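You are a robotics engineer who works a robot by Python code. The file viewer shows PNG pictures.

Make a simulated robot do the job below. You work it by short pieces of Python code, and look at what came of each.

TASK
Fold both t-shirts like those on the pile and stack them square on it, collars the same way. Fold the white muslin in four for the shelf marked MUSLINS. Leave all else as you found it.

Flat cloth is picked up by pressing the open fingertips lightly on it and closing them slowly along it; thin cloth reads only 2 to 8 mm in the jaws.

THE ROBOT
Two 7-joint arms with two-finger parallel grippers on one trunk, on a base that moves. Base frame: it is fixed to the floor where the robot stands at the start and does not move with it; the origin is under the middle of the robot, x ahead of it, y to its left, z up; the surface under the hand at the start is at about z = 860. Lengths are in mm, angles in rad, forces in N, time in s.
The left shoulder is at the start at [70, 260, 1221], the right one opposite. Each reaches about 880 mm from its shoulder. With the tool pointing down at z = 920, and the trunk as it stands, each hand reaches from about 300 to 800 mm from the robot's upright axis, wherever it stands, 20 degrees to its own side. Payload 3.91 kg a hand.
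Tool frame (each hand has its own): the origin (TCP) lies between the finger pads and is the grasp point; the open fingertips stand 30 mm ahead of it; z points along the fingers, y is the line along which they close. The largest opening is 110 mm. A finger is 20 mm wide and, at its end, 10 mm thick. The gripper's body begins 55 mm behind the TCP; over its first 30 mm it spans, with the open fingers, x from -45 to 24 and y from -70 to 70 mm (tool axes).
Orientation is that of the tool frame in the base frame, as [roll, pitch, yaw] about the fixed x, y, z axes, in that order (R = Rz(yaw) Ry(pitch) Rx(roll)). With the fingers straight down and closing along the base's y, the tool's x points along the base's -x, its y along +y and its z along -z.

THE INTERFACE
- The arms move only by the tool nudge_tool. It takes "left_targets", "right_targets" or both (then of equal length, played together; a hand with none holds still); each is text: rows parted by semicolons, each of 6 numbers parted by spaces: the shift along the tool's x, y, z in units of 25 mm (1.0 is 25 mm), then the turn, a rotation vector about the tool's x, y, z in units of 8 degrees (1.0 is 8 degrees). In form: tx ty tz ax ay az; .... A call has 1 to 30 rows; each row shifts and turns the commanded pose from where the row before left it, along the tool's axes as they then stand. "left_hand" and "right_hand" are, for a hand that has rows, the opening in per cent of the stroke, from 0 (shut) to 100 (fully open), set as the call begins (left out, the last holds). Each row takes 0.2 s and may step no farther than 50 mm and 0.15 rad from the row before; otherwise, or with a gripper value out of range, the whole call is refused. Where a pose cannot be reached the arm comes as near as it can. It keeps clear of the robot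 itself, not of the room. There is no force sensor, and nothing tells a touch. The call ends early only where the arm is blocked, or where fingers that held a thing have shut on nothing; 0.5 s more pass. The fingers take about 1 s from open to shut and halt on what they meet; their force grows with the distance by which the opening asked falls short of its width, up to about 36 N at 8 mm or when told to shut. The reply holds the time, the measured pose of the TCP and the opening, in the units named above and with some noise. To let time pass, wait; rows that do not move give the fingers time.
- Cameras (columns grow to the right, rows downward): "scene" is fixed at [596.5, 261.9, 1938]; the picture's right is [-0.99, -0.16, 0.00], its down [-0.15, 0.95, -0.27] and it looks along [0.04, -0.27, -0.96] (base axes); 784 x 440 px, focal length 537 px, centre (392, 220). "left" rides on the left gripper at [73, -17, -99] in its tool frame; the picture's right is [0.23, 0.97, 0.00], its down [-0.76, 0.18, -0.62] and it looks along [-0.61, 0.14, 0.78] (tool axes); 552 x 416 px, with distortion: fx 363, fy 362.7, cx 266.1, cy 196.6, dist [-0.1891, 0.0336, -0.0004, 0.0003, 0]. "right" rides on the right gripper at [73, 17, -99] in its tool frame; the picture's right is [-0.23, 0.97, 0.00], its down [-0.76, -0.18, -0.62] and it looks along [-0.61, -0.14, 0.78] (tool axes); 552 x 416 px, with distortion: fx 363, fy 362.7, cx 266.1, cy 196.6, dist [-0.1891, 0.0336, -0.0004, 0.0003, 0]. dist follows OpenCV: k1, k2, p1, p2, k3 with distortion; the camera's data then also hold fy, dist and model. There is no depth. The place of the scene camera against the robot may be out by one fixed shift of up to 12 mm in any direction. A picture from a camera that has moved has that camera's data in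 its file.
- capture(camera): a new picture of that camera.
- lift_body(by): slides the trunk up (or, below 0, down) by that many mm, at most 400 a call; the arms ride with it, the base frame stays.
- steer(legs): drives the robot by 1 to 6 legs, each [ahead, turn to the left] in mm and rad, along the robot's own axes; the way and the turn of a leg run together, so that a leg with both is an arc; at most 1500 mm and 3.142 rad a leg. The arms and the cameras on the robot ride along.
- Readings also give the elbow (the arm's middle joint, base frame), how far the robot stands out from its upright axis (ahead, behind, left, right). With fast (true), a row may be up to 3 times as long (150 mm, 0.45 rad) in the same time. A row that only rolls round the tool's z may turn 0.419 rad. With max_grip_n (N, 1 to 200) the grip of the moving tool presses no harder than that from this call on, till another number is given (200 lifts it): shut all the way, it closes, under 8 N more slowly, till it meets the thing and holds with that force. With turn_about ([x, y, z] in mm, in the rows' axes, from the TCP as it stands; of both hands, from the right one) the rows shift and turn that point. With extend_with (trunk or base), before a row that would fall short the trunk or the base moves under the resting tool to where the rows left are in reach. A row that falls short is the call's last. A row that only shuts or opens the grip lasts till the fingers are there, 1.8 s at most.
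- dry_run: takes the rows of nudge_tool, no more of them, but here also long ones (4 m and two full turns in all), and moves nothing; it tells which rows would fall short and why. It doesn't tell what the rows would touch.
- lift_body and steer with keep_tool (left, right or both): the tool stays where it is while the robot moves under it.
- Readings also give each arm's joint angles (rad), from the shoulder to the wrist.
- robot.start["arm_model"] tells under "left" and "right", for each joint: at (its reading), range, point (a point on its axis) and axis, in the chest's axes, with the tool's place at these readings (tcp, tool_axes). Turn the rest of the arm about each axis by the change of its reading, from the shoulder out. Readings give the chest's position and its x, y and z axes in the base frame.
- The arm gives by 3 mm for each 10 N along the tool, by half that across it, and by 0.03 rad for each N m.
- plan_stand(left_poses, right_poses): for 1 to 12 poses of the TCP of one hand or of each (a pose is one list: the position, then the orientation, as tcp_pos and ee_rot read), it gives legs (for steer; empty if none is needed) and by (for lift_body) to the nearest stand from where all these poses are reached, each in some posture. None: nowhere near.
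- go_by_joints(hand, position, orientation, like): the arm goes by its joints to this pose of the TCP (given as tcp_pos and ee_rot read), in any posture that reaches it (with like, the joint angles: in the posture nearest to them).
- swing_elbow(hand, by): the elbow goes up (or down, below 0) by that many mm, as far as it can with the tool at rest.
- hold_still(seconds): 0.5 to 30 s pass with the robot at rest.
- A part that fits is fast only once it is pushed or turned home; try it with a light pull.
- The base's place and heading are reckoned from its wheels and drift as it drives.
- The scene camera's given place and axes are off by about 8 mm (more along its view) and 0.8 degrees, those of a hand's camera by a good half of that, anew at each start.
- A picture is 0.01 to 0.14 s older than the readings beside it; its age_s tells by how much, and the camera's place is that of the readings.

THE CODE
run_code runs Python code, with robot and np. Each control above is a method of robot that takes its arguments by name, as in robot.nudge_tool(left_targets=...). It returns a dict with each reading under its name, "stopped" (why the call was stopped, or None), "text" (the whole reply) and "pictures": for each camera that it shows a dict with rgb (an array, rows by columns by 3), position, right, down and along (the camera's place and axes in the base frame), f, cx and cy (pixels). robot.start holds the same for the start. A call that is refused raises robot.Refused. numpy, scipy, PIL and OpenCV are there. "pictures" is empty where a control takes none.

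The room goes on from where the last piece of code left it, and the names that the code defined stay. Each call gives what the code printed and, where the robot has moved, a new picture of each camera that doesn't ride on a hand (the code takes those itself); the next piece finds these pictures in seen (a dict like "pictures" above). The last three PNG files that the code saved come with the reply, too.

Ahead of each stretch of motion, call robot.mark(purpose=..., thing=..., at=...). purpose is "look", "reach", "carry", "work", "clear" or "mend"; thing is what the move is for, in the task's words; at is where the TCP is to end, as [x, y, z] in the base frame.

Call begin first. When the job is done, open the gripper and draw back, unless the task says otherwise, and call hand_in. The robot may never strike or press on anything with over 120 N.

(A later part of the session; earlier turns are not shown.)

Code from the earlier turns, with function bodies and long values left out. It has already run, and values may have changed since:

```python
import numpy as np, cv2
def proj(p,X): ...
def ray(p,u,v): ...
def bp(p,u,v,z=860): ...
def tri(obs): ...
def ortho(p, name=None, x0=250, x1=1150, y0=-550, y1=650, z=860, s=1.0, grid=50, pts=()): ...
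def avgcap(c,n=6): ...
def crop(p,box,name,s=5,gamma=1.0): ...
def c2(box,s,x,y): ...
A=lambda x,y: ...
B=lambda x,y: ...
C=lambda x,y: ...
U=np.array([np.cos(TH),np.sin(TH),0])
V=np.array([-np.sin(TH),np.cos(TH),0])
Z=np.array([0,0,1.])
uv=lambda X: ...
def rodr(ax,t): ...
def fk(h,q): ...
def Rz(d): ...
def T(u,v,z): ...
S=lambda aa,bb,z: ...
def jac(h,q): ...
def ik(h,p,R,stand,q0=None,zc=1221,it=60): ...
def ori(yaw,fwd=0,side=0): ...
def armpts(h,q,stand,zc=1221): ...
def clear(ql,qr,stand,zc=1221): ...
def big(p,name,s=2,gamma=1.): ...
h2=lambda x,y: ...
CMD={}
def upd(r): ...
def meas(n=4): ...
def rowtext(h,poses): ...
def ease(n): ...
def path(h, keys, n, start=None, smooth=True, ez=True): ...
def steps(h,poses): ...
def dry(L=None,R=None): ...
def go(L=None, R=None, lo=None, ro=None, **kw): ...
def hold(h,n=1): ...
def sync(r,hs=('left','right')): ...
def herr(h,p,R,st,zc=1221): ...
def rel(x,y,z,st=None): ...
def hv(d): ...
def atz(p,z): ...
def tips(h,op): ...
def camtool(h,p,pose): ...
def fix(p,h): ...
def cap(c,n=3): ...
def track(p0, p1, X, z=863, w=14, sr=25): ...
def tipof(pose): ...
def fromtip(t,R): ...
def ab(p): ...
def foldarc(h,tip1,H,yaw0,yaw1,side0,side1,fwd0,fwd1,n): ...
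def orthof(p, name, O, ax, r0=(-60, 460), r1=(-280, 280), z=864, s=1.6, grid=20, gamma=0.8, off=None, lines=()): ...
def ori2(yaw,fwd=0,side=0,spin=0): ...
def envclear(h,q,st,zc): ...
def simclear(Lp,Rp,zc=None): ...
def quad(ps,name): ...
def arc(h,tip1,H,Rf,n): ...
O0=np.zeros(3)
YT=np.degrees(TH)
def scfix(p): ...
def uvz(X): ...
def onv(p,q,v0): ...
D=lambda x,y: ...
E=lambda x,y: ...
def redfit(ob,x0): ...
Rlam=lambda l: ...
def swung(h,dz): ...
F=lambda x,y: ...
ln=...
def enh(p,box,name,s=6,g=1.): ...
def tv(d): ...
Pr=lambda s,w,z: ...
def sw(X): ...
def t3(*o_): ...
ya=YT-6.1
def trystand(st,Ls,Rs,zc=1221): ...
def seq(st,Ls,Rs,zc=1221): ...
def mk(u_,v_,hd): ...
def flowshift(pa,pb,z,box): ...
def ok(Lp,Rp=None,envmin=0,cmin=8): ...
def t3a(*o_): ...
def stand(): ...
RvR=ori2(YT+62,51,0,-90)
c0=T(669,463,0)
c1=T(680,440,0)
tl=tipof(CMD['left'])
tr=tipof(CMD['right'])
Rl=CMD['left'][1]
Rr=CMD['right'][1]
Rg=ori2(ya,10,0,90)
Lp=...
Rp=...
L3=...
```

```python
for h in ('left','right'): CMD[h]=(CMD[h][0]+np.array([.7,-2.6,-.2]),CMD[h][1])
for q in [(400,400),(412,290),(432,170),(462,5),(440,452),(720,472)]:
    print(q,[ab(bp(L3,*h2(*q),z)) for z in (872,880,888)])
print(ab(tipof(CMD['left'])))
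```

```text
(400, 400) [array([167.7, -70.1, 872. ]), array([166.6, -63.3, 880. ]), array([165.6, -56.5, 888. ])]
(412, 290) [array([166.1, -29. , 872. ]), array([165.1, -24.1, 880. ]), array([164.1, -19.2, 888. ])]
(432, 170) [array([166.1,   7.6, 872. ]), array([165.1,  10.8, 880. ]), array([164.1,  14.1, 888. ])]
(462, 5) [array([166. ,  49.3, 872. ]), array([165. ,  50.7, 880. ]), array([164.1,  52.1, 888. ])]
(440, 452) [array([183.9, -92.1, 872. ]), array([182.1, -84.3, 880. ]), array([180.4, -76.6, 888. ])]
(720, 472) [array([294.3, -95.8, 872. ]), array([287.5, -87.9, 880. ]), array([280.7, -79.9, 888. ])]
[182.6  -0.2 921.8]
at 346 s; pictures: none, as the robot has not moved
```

```python
Lp=path('left',[fromtip(S(185,0,868.5),Rg)],6)
if ok(Lp):
    robot.mark(purpose='reach',thing='folded teal t-shirt',at=list(Lp[-1][0]))
    r=go(Lp,lo=48)
    L1=cap('left',3)
    e=np.array(r['left_tcp_pos'])-CMD['left'][0]
    if e[2]<4:
        r=go(hold('left'),lo=0,max_grip_n=10)
    L2=cap('left',3); quad([L1,L2],'b.png')
```

```text
clear 157 at 3 ikerr 0 0 env {} qend [ 1.67 -0.15 -1.95  1.57 -1.14 -0.07  1.4 ] [ 1.94  0.91 -1.81  2.45 -1.26  0.15  1.59]
L steps [11.07  0.  ]
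every row is in reach
left at [668.1, -60.9, 898.1] err [ 0.4 -0.2  0.1] [1. 2. 0.] open 47.8 q [1.669, -0.147, -1.943, 1.56, -1.155, -0.07, 1.389] elb [564. 336.] 1246.0
left at [667.9, -61.2, 898.5] err [ 0.2 -0.5  0.5] [-3. -7.  0.] open 5.0 q [1.672, -0.147, -1.953, 1.567, -1.143, -0.077, 1.398] elb [564. 335.] 1249.0
at 352 s; pictures: scene, b.png
```

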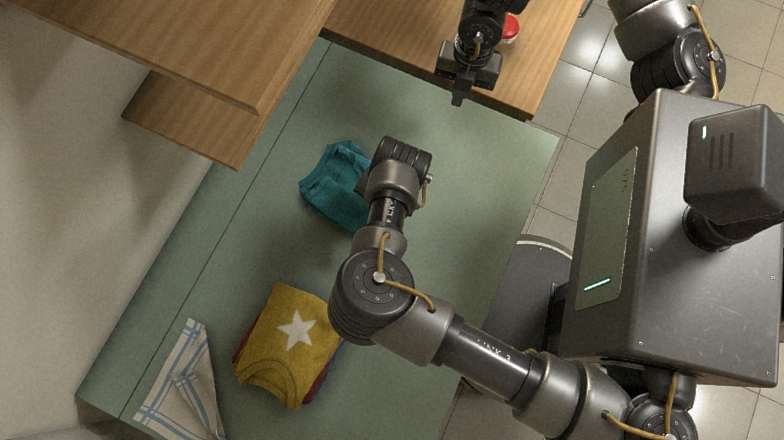

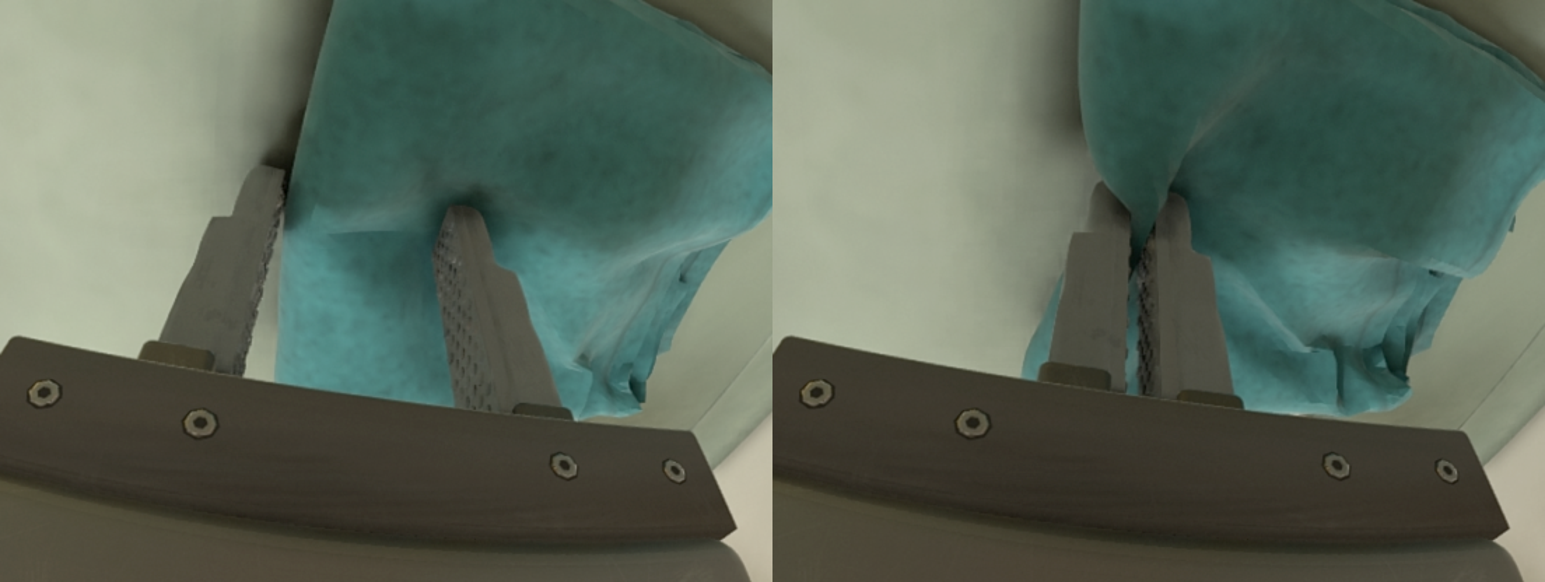

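```python
Fr=T(688,343,0); er=tv(88.5); nr=tv(-1.5); yr=YT-3
Lp=path('left',[(*fromtip(S(198,0,950),ori2(ya,10,0,90)),4.5),(*fromtip(S(208,14,1040),ori2(ya,4,0,87)),8.5),(*fromtip(T(680,200,1115),ori2(ya,2,0,68)),12.5),(*fromtip(T(680,340,1145),ori2(yr,2,3,32)),18),(*fromtip(Pr(130,2,1145),ori2(yr,0,9,6)),23.5),(*fromtip(Pr(225,4,1135),ori2(yr,0,12,0)),29)],29)
if ok(Lp,envmin=15):
    robot.mark(purpose='carry',thing='folded teal t-shirt',at=list(Lp[-1][0]))
    r=go(Lp,lo=0,max_grip_n=22)
    L1=cap('left',4); La=cap('left',4); big(La,'b.png',2,.75); R1=cap('right',3); big(R1,'a.png',2,.75)
```

```text
clear 155 at 1 ikerr 0 0 env {'l_low': (60, 10), 'l_up': (39, 15)} qend [ 2.29  0.34 -2.52  1.26 -1.28  0.64 -1.15] [ 1.94  0.91 -1.82  2.45 -1.26  0.15  1.59]
L steps [35.8   0.13]
every row is in reach
left at [821.6, 356.4, 1164.3] err [-0.   0.2 -0. ] [ 3. -6.  0.] open 4.4 q [2.309, 0.325, -2.555, 1.281, -1.241, 0.661, -1.122] elb [444. 502.] 1446.0
at 359 s; pictures: scene, b.png, a.png
```

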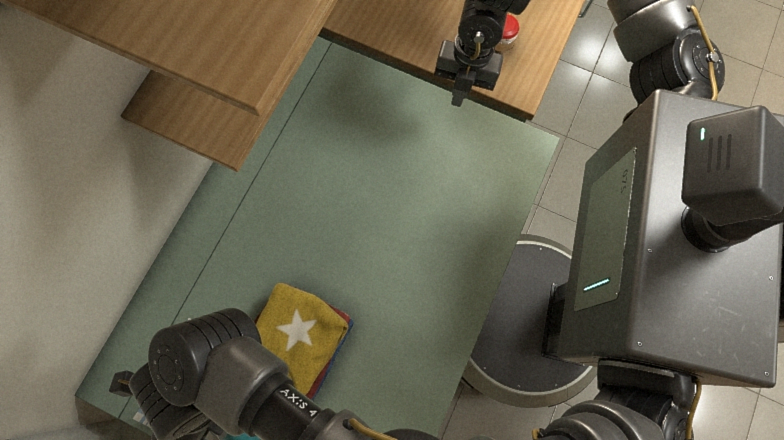

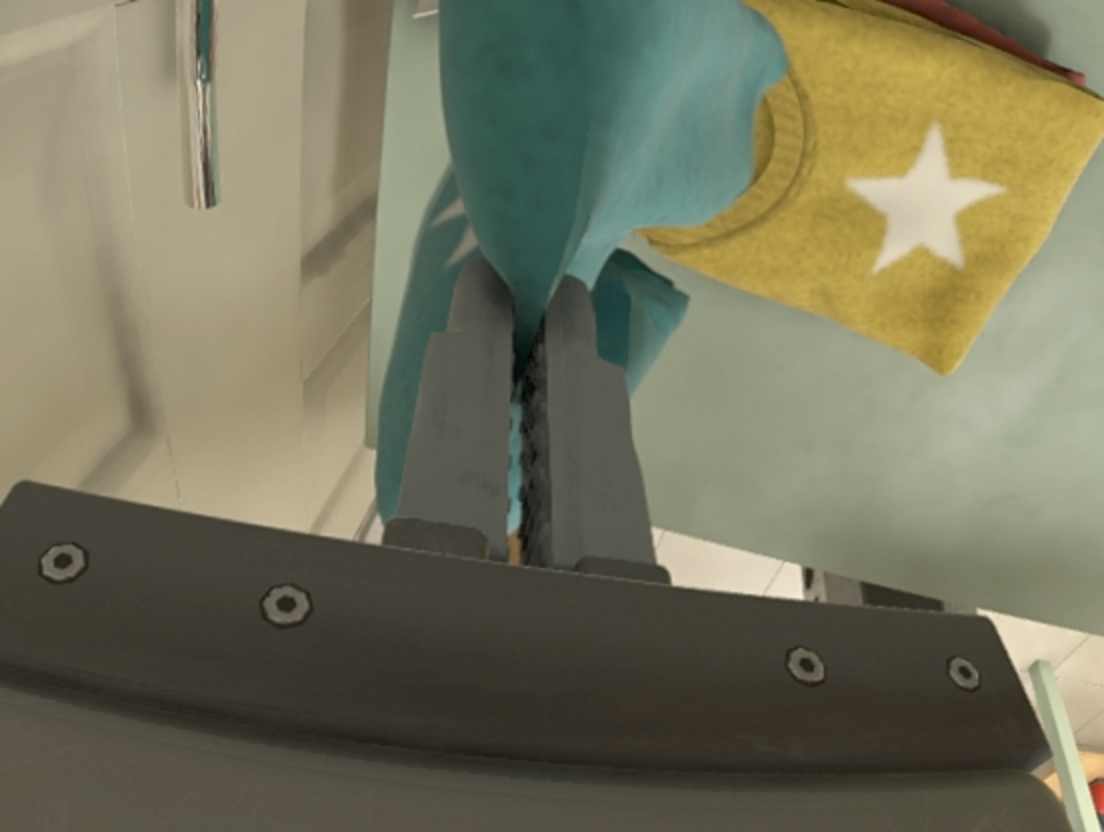

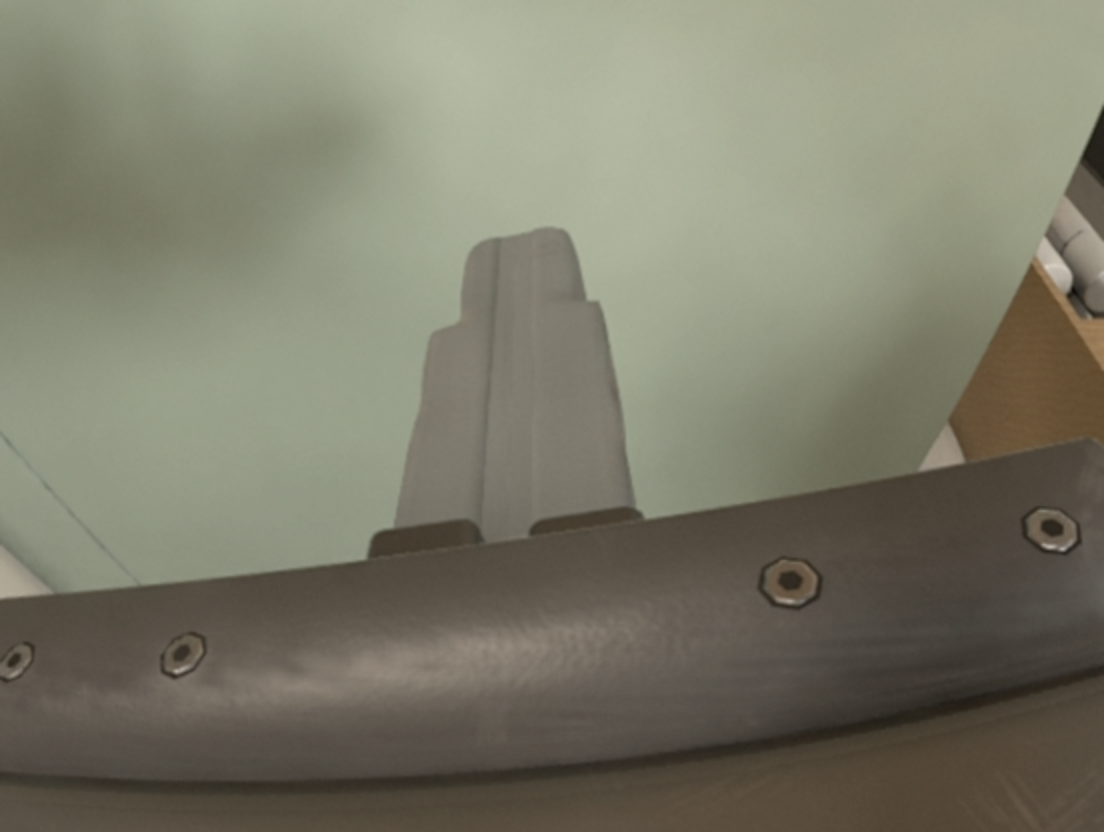

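```python
La=cap('left',5); big(La,'b.png',2,.75)
for q in [(785,65),(752,175),(712,220),(688,298),(625,252),(415,270),(378,490)]:
    print(q,[sw(bp(La,*h2(*q),z)) for z in (950,975,1000,1060,1110)])
print([sw(bp(La,*h2(*q),915)) for q in [(640,232),(945,373),(1103,100)]])
```

```text
(785, 65) [array([162.,  41., 950.]), array([165.,  45., 975.]), array([ 169.,   48., 1000.]), array([ 178.,   56., 1060.]), array([ 186.,   63., 1110.])]
(752, 175) [array([159.,  -7., 950.]), array([163.,  -0., 975.]), array([ 167.,    7., 1000.]), array([ 176.,   24., 1060.]), array([ 184.,   38., 1110.])]
(712, 220) [array([168., -33., 950.]), array([172., -24., 975.]), array([ 175.,  -15., 1000.]), array([ 183.,    8., 1060.]), array([ 189.,   26., 1110.])]
(688, 298) [array([166., -74., 950.]), array([170., -62., 975.]), array([ 173.,  -49., 1000.]), array([ 181.,  -20., 1060.]), array([ 188.,    5., 1110.])]
(625, 252) [array([202., -60., 950.]), array([203., -49., 975.]), array([ 203.,  -38., 1000.]), array([ 205.,  -11., 1060.]), array([ 206.,   12., 1110.])]
(415, 270) [array([ 302., -102.,  950.]), array([295., -87., 975.]), array([ 287.,  -73., 1000.]), array([ 270.,  -38., 1060.]), array([ 255.,   -8., 1110.])]
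(378, 490) [array([ 309., -269.,  950.]), array([ 302., -241.,  975.]), array([ 294., -213., 1000.]), array([ 275., -147., 1060.]), array([ 259.,  -91., 1110.])]
[array([197., -63., 915.]), array([ 11., -88., 915.]), array([  9.,  74., 915.])]
at 359 s; pictures: b.png
```

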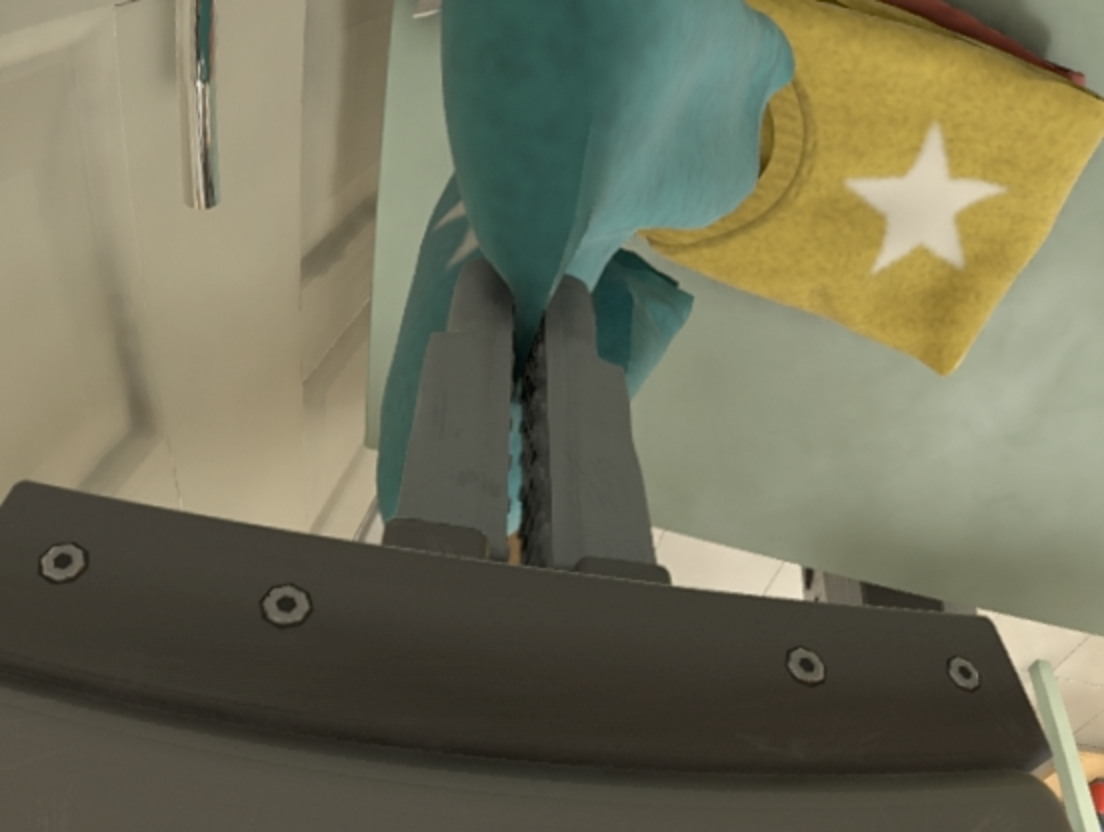

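```python
K=[(258,1105,12,.11),(270,1055,12,.23),(235,1043,14,.34),(165,1043,19,.5),(105,1018,26,.68),(64,980,32,.85),(44,953,35,1)]
Lp=path('left',[(*fromtip(Pr(s_,3,z_),ori2(yr,0,sd,0)),t_) for s_,z_,sd,t_ in K],26)
if ok(Lp,envmin=10):
    robot.mark(purpose='carry',thing='folded teal t-shirt',at=list(Lp[-1][0]))
    r=go(Lp)
    L1=cap('left',3); big(L1,'b.png',2,.75)
    Sc=cap('scene',5); orthof(Sc,'c.png',O0,U,r0=(560,840),r1=(300,620),z=925,s=3,lines=ln,gamma=.6)
```

```text
clear 259 at 25 ikerr 0 0 env {} qend [ 1.95 -0.11 -2.39  1.5  -1.35  0.24 -0.4 ] [ 1.95  0.91 -1.81  2.45 -1.26  0.16  1.59]
L steps [23.5   0.03]
every row is in reach
left at [764.7, 173.1, 977.3] err [ 0.1  0.2 -0.3] [-1. -2.  3.] open 4.3 q [1.943, -0.11, -2.382, 1.504, -1.353, 0.234, -0.394] elb [547. 353.] 1335.0
at 365 s; pictures: scene, b.png, c.png
```

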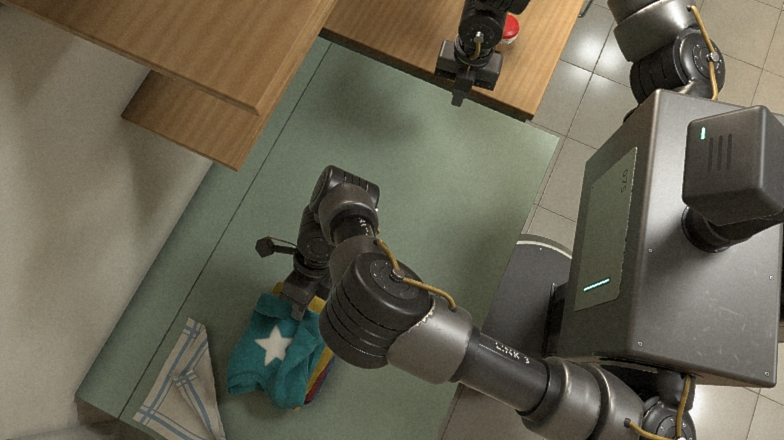

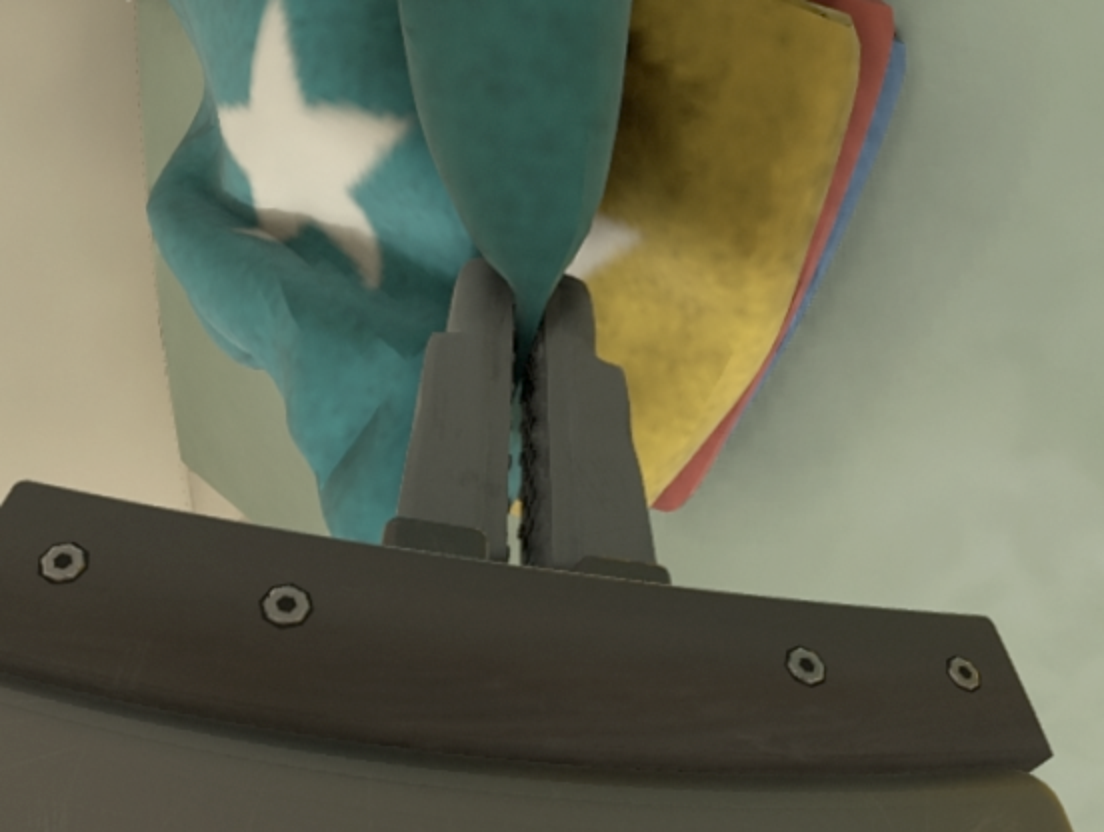

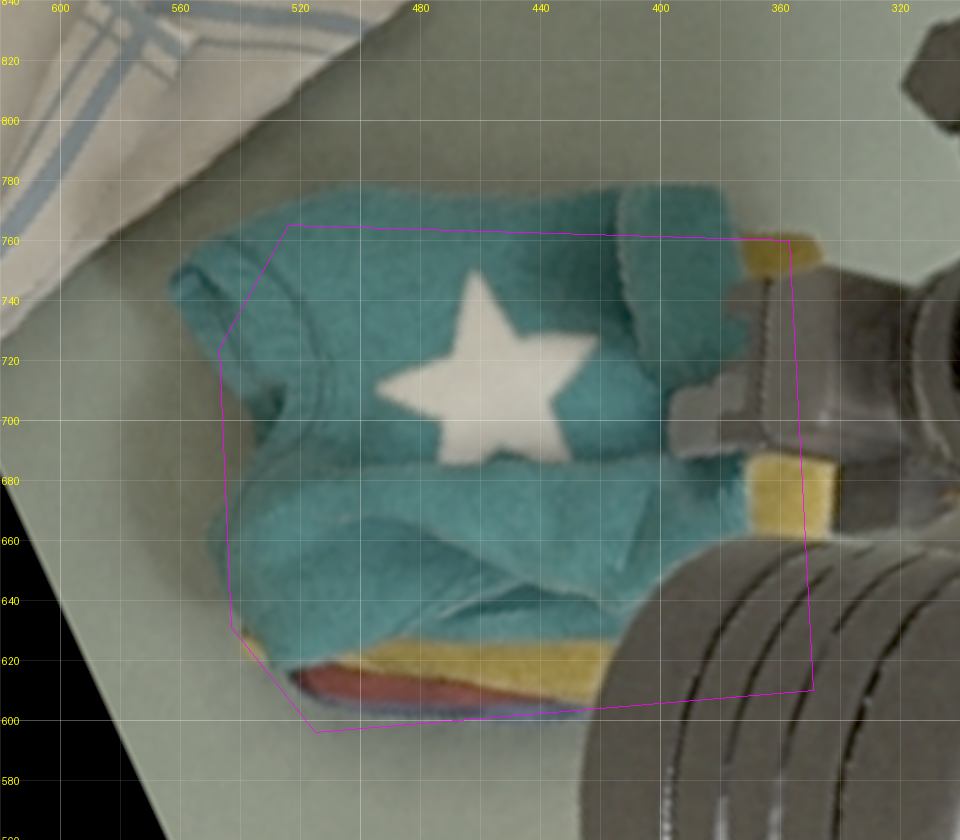

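```python
Sc=cap('scene',12); crop(Sc,(215,280,345,420),'c.png',8,.6)
L1=cap('left',8); crop(L1,(60,0,260,280),'b.png',4,.8)
```

```text
at 365 s; pictures: c.png, b.png
```

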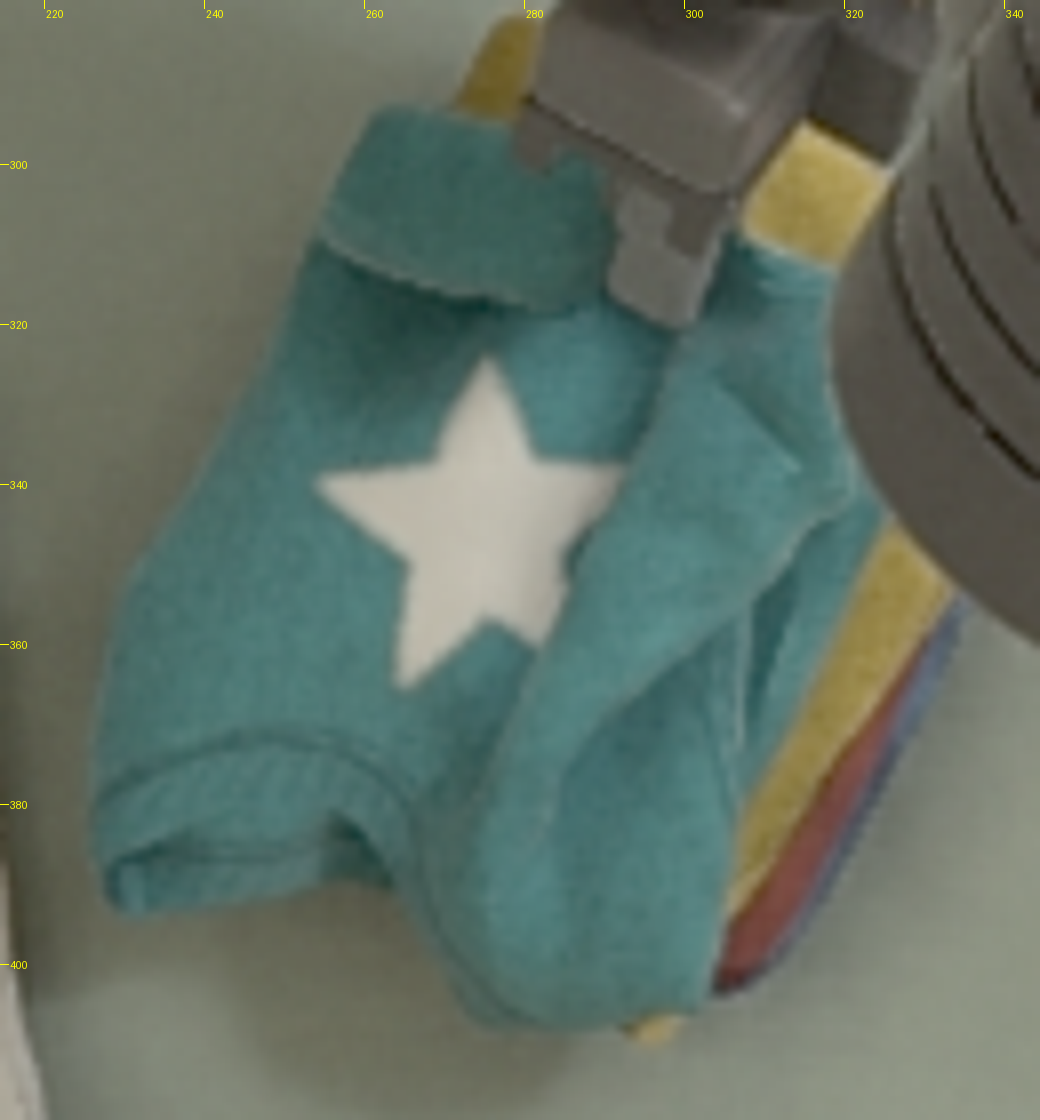

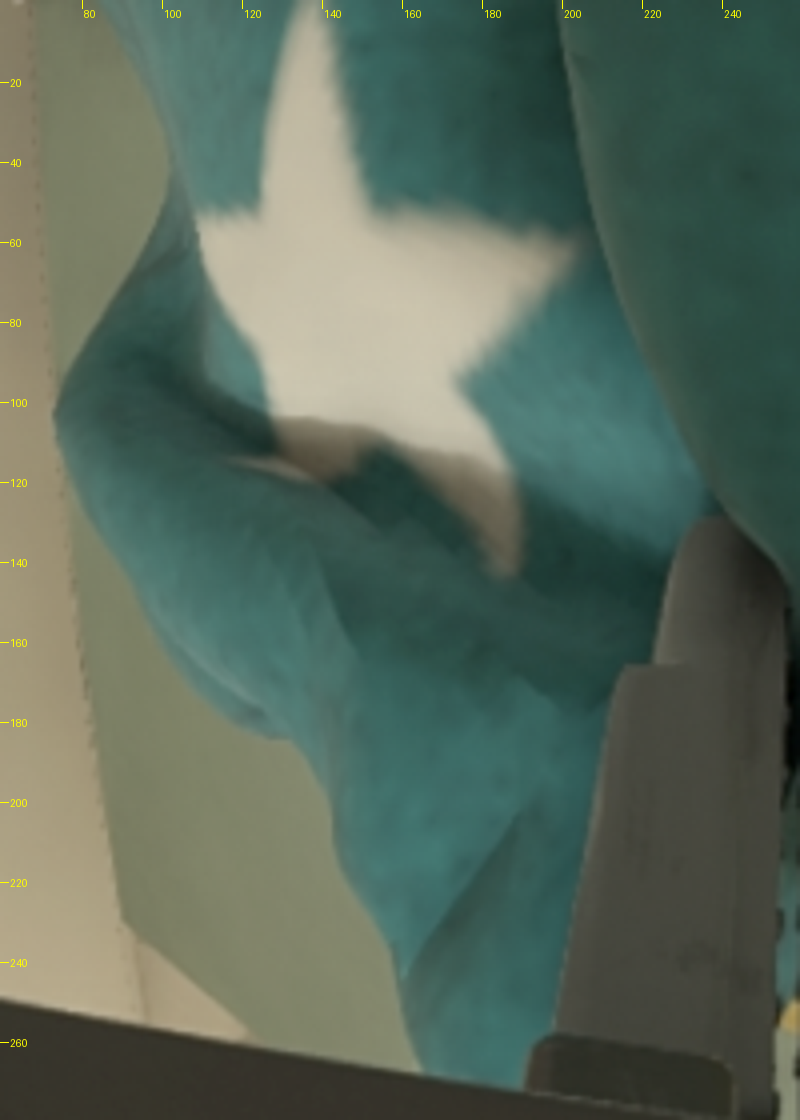

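```python
Lp=path('left',[fromtip(Pr(22,0,937),ori2(yr,0,40,0))],5)
if ok(Lp,envmin=5):
    r=go(Lp)
    L1=cap('left',3)
    Lp=hold('left',2)+path('left',[(*fromtip(Pr(0,0,937),ori2(yr,0,32,0)),.3),(*fromtip(Pr(-26,0,938),ori2(yr,0,24,0)),.62),(*fromtip(Pr(-62,-4,990),ori2(yr,0,14,0)),1)],10)
    if ok(Lp,envmin=5):
        robot.mark(purpose='clear',thing='folded teal t-shirt',at=list(Lp[-1][0]))
        r=go(Lp,lo=26)
    L2=cap('left',4); big(L2,'b.png',2,.75)
    Sc=cap('scene',8); orthof(Sc,'c.png',O0,U,r0=(560,840),r1=(300,620),z=930,s=3.4,lines=ln,gamma=.6)
```

```text
clear 210 at 4 ikerr 0 0 env {} qend [ 1.89 -0.22 -2.41  1.44 -1.4   0.24 -0.35] [ 1.95  0.91 -1.81  2.45 -1.26  0.15  1.59]
L steps [7.58 0.02]
every row is in reach
left at [754.5, 151.1, 959.4] err [-0.2  0.4 -0.6] [ 2.  1. -4.] open 4.3 q [1.885, -0.222, -2.41, 1.445, -1.407, 0.234, -0.354] elb [553. 313.] 1311.0
clear 211 at 0 ikerr 0 0 env {'l_low': (63, 11)} qend [ 2.02 -0.02 -2.13  1.56 -1.26  0.38 -0.35] [ 1.95  0.91 -1.81  2.45 -1.26  0.15  1.59]
L steps [18.11  0.06]
every row is in reach
left at [730.0, 81.6, 1018.9] err [-0.2 -1.3 -0.2] [ 2. -1.  0.] open 26.3 q [2.023, -0.026, -2.136, 1.564, -1.251, 0.384, -0.347] elb [532. 377.] 1370.0
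at 370 s; pictures: scene, b.png, c.png
```

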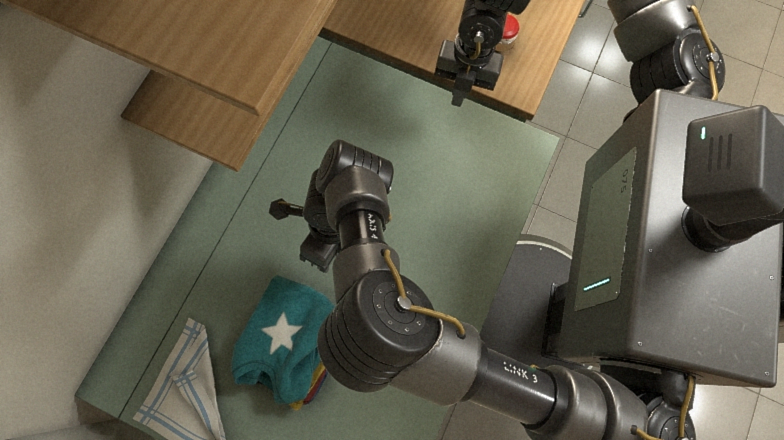

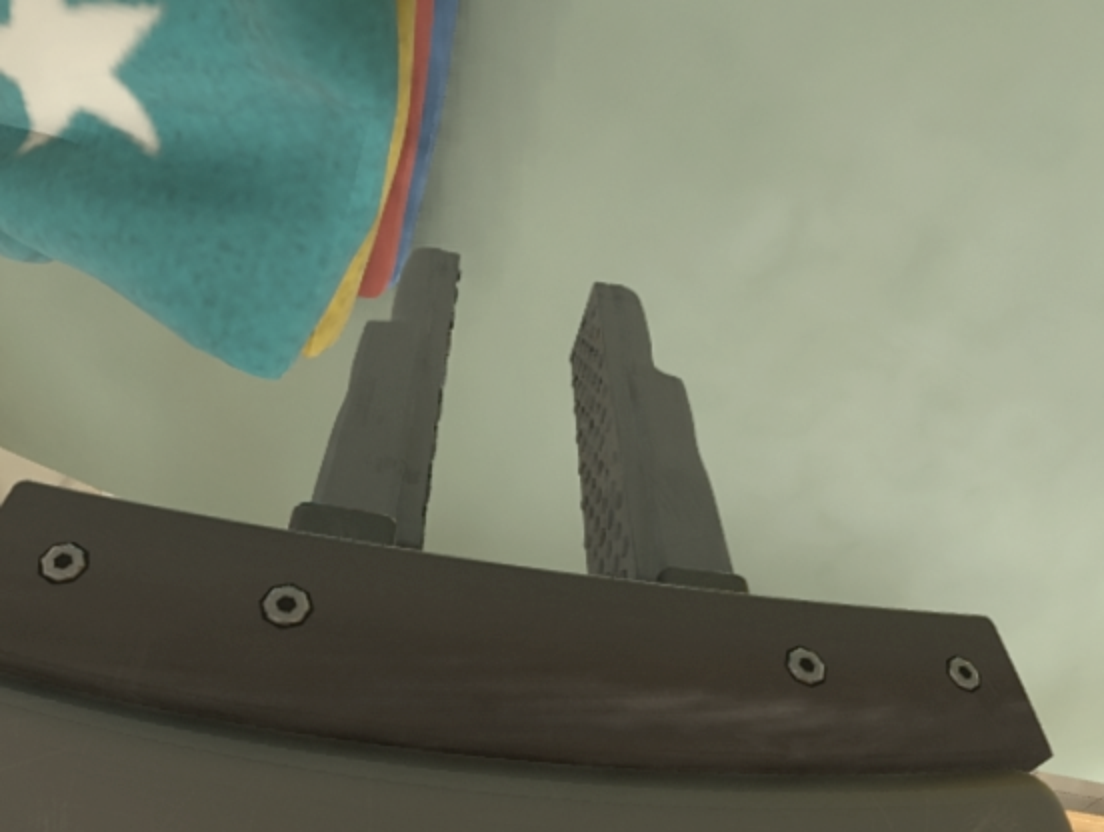

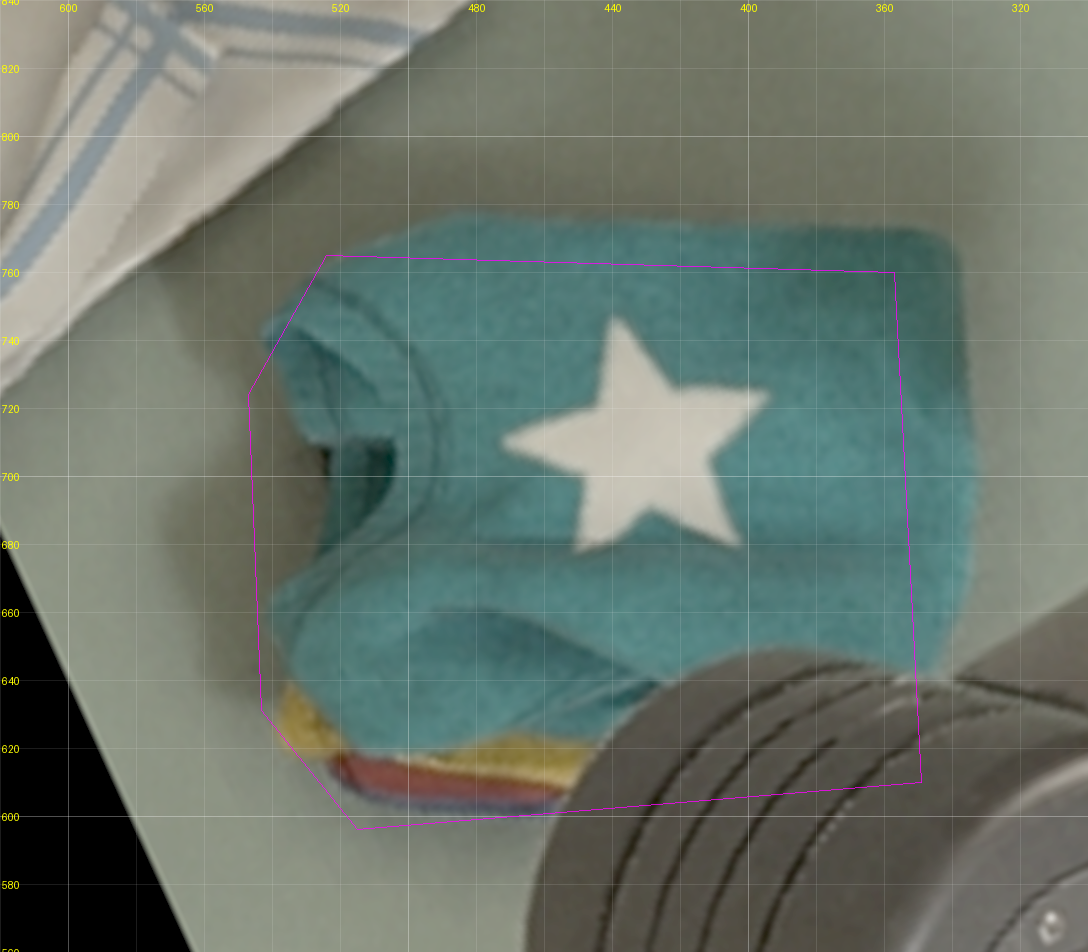

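```python
Lp=path('left',[(*fromtip(T(678,400,1025),ori2(YT,0,3,35)),.45),(*fromtip(T(672,560,1020),ori2(YT,0,-14,88)),1)],16)
if ok(Lp,envmin=15):
    robot.mark(purpose='reach',thing='folded teal t-shirt, smooth the shoulder',at=list(Lp[-1][0]))
    r=go(Lp,lo=80)
    L2=cap('left',8); big(L2,'b.png',2,.7)
    Sc=cap('scene',8); orthof(Sc,'c.png',O0,U,r0=(560,840),r1=(300,620),z=930,s=3.4,lines=ln,gamma=.6)
```

```text
clear 271 at 0 ikerr 0 0 env {'l_low': (60, 0), 'l_handle': (68, 15), 'l_wall': (77, 15)} qend [ 1.98  0.68 -2.12  1.24 -1.32  0.62  0.3 ] [ 1.95  0.91 -1.81  2.45 -1.26  0.15  1.59]
L steps [23.51  0.14]
every row is in reach
left at [798.0, 368.9, 1048.7] err [-0.5  0.5 -0.4] [ 0.  0. -2.] open 80.3 q [2.002, 0.672, -2.178, 1.26, -1.265, 0.648, 0.33] elb [424. 612.] 1336.0
at 374 s; pictures: scene, b.png, c.png
```

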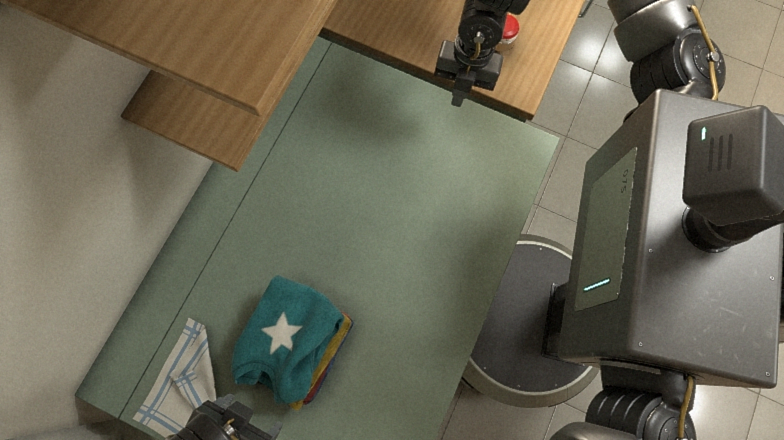

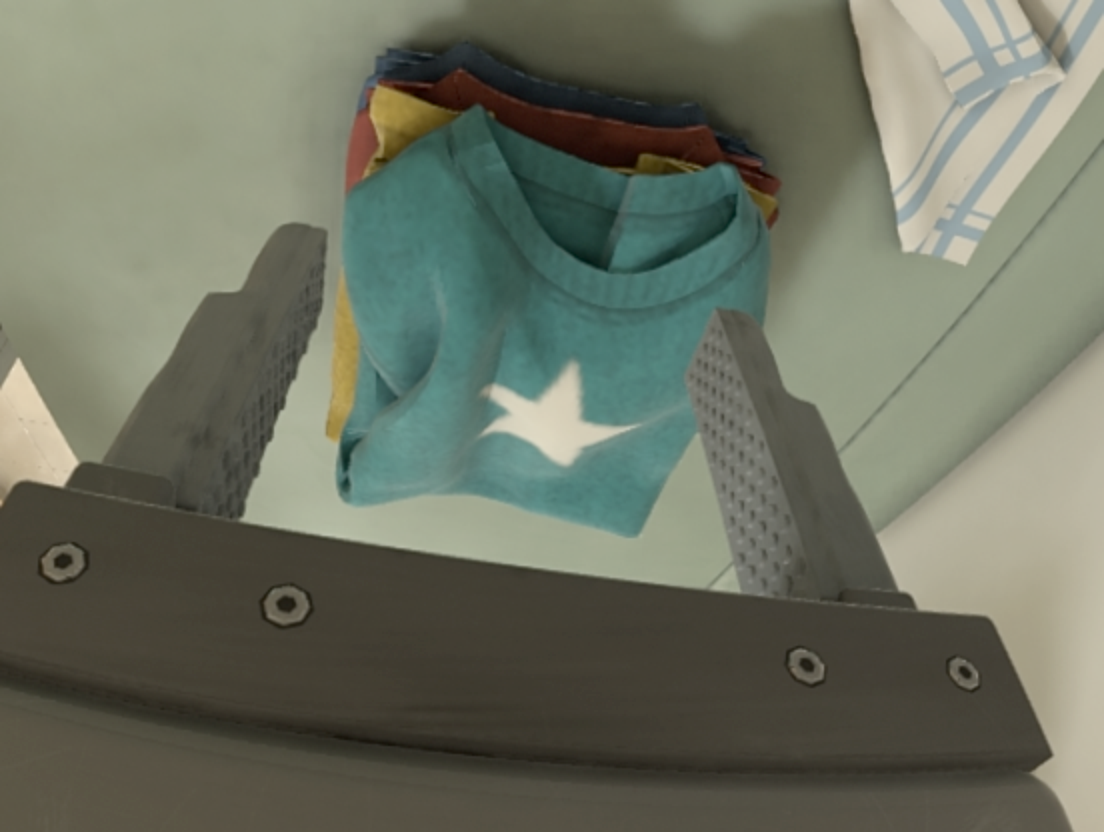

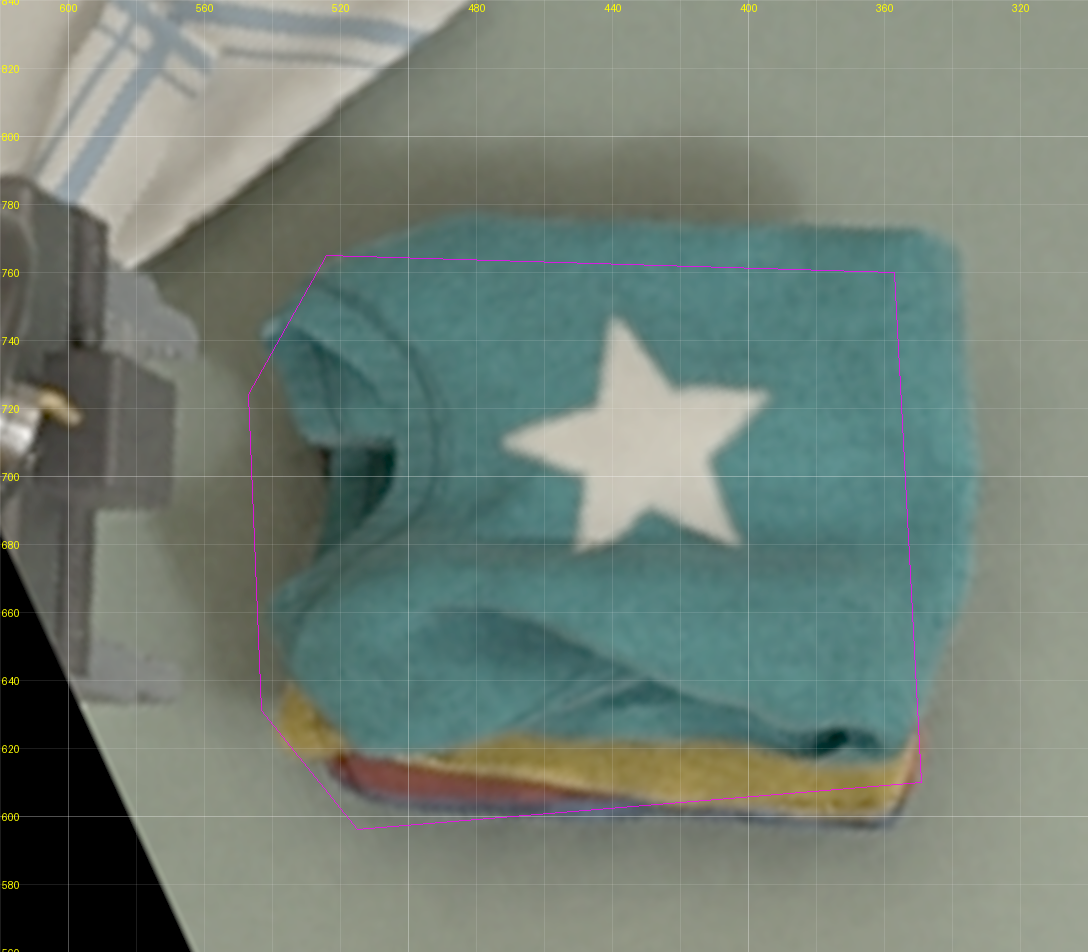

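```python
Sf=scfix(Sc)
def tq(uv_,q,z=930,P_=None): 
    s_=proj(Sf,T(*uv_,z)); return t3((Sf,*s_),(L2 if P_ is None else P_,*h2(*q)))
for n_,uv_,q in [('star top',(710,472),(576,361)),('star far',(747,440),(645,424)),('star farbot',(724,393),(570,465)),('star nearbot',(679,402),(480,436)),('star near',(678,451),(480,388)),
 ('horn far',(744,543),(735,166)),('horn near',(661,541),(478,106)),('neck front',(706,504),(610,272)),('neck back',(710,526),(630,176)),('fold far',(768,340),(637,535)),('fold near',(620,356),(350,502)),('shoulder near',(619,513),(348,192)),('yellow corner',(619,532),(378,87)),('dimple',(660,478),(440,345))]:
    print(n_,tq(uv_,q))
crop(L2,(150,10,400,280),'b.png',4,.7)
```

```text
star top (array([705., 470., 954.]), array([0.1, 0.1]))
star far (array([741., 439., 954.]), array([0.2, 0.2]))
star farbot (array([720., 393., 950.]), array([0.3, 0.3]))
star nearbot (array([676., 402., 947.]), array([0.5, 0.5]))
star near (array([672., 450., 957.]), array([0.7, 0.7]))
horn far (array([744., 544., 920.]), array([2., 2.]))
horn near (array([659., 544., 917.]), array([4.4, 4.4]))
neck front (array([707., 503., 939.]), array([2.4, 2.4]))
neck back (array([712., 528., 915.]), array([1.4, 1.4]))
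fold far (array([765., 342., 954.]), array([3.3, 3.3]))
fold near (array([619., 357., 965.]), array([2.8, 2.8]))
shoulder near (array([617., 513., 933.]), array([1.5, 1.5]))
yellow corner (array([621., 536., 902.]), array([1.8, 1.8]))
dimple (array([655., 476., 961.]), array([0.3, 0.3]))
at 374 s; pictures: b.png
```

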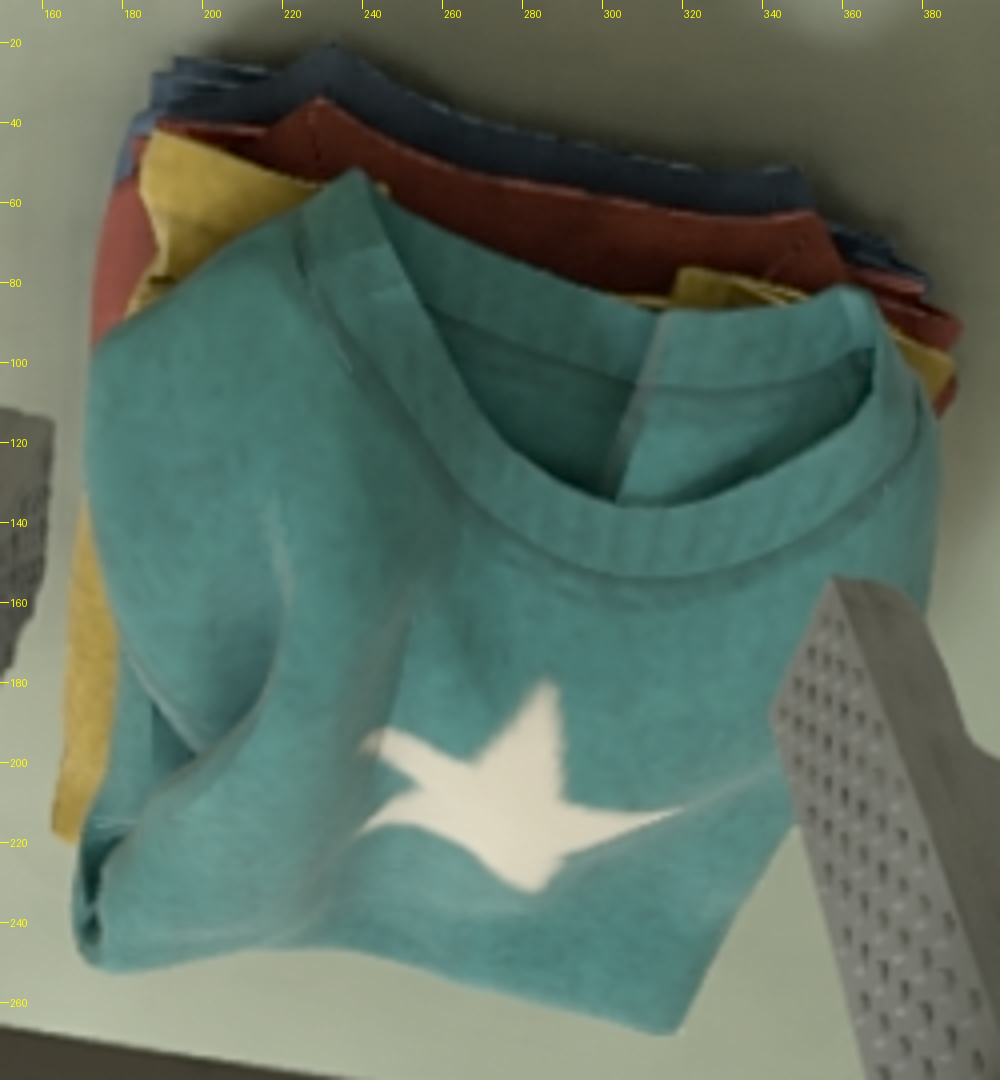

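```python
Rv=ori2(YT,0,0,90)
Lp=path('left',[(*fromtip(T(680,490,990),ori2(YT,0,-4,90)),.45),(*fromtip(T(682,470,960),Rv),.72),(*fromtip(T(682,468,931),Rv),1)],11)
if ok(Lp,envmin=15):
    robot.mark(purpose='work',thing='folded teal t-shirt, smooth the shoulder',at=list(Lp[-1][0]))
    r=go(Lp,lo=26); La=cap('left',3)
    Lp=path('left',[fromtip(T(672,468,930),Rv)],2,ez=False); r=go(Lp,lo=46)
    Lp=path('left',[fromtip(T(661,468,928),Rv)],2,ez=False); r=go(Lp,lo=68); Lb=cap('left',3)
    quad([La,Lb],'b.png')
    Sc=cap('scene',8); orthof(Sc,'c.png',O0,U,r0=(560,840),r1=(300,620),z=935,s=3.4,lines=ln,gamma=.6)
```

```text
clear 410 at 0 ikerr 0 0 env {'l_wall': (90, 0), 'l_handle': (75, 0)} qend [ 1.85  0.51 -2.1   1.52 -1.19  0.26  0.78] [ 1.94  0.91 -1.81  2.45 -1.26  0.15  1.59]
L steps [18.22  0.04]
every row is in reach
left at [781.7, 270.3, 961.6] err [-0.1  0.2  0.6] [ 2. -1.  4.] open 26.3 q [1.852, 0.511, -2.101, 1.517, -1.194, 0.264, 0.782] elb [477. 568.] 1301.1
left at [772.2, 272.8, 960.7] err [0.  0.1 0.7] [ 2. -1.  4.] open 46.3 q [1.854, 0.534, -2.094, 1.567, -1.197, 0.243, 0.805] elb [472. 575.] 1301.0
left at [761.6, 275.2, 958.3] err [ 0.1 -0.5  0.3] [ 2. -1.  4.] open 68.2 q [1.854, 0.56, -2.087, 1.62, -1.197, 0.22, 0.831] elb [466. 582.] 1300.0
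at 379 s; pictures: scene, b.png, c.png
```

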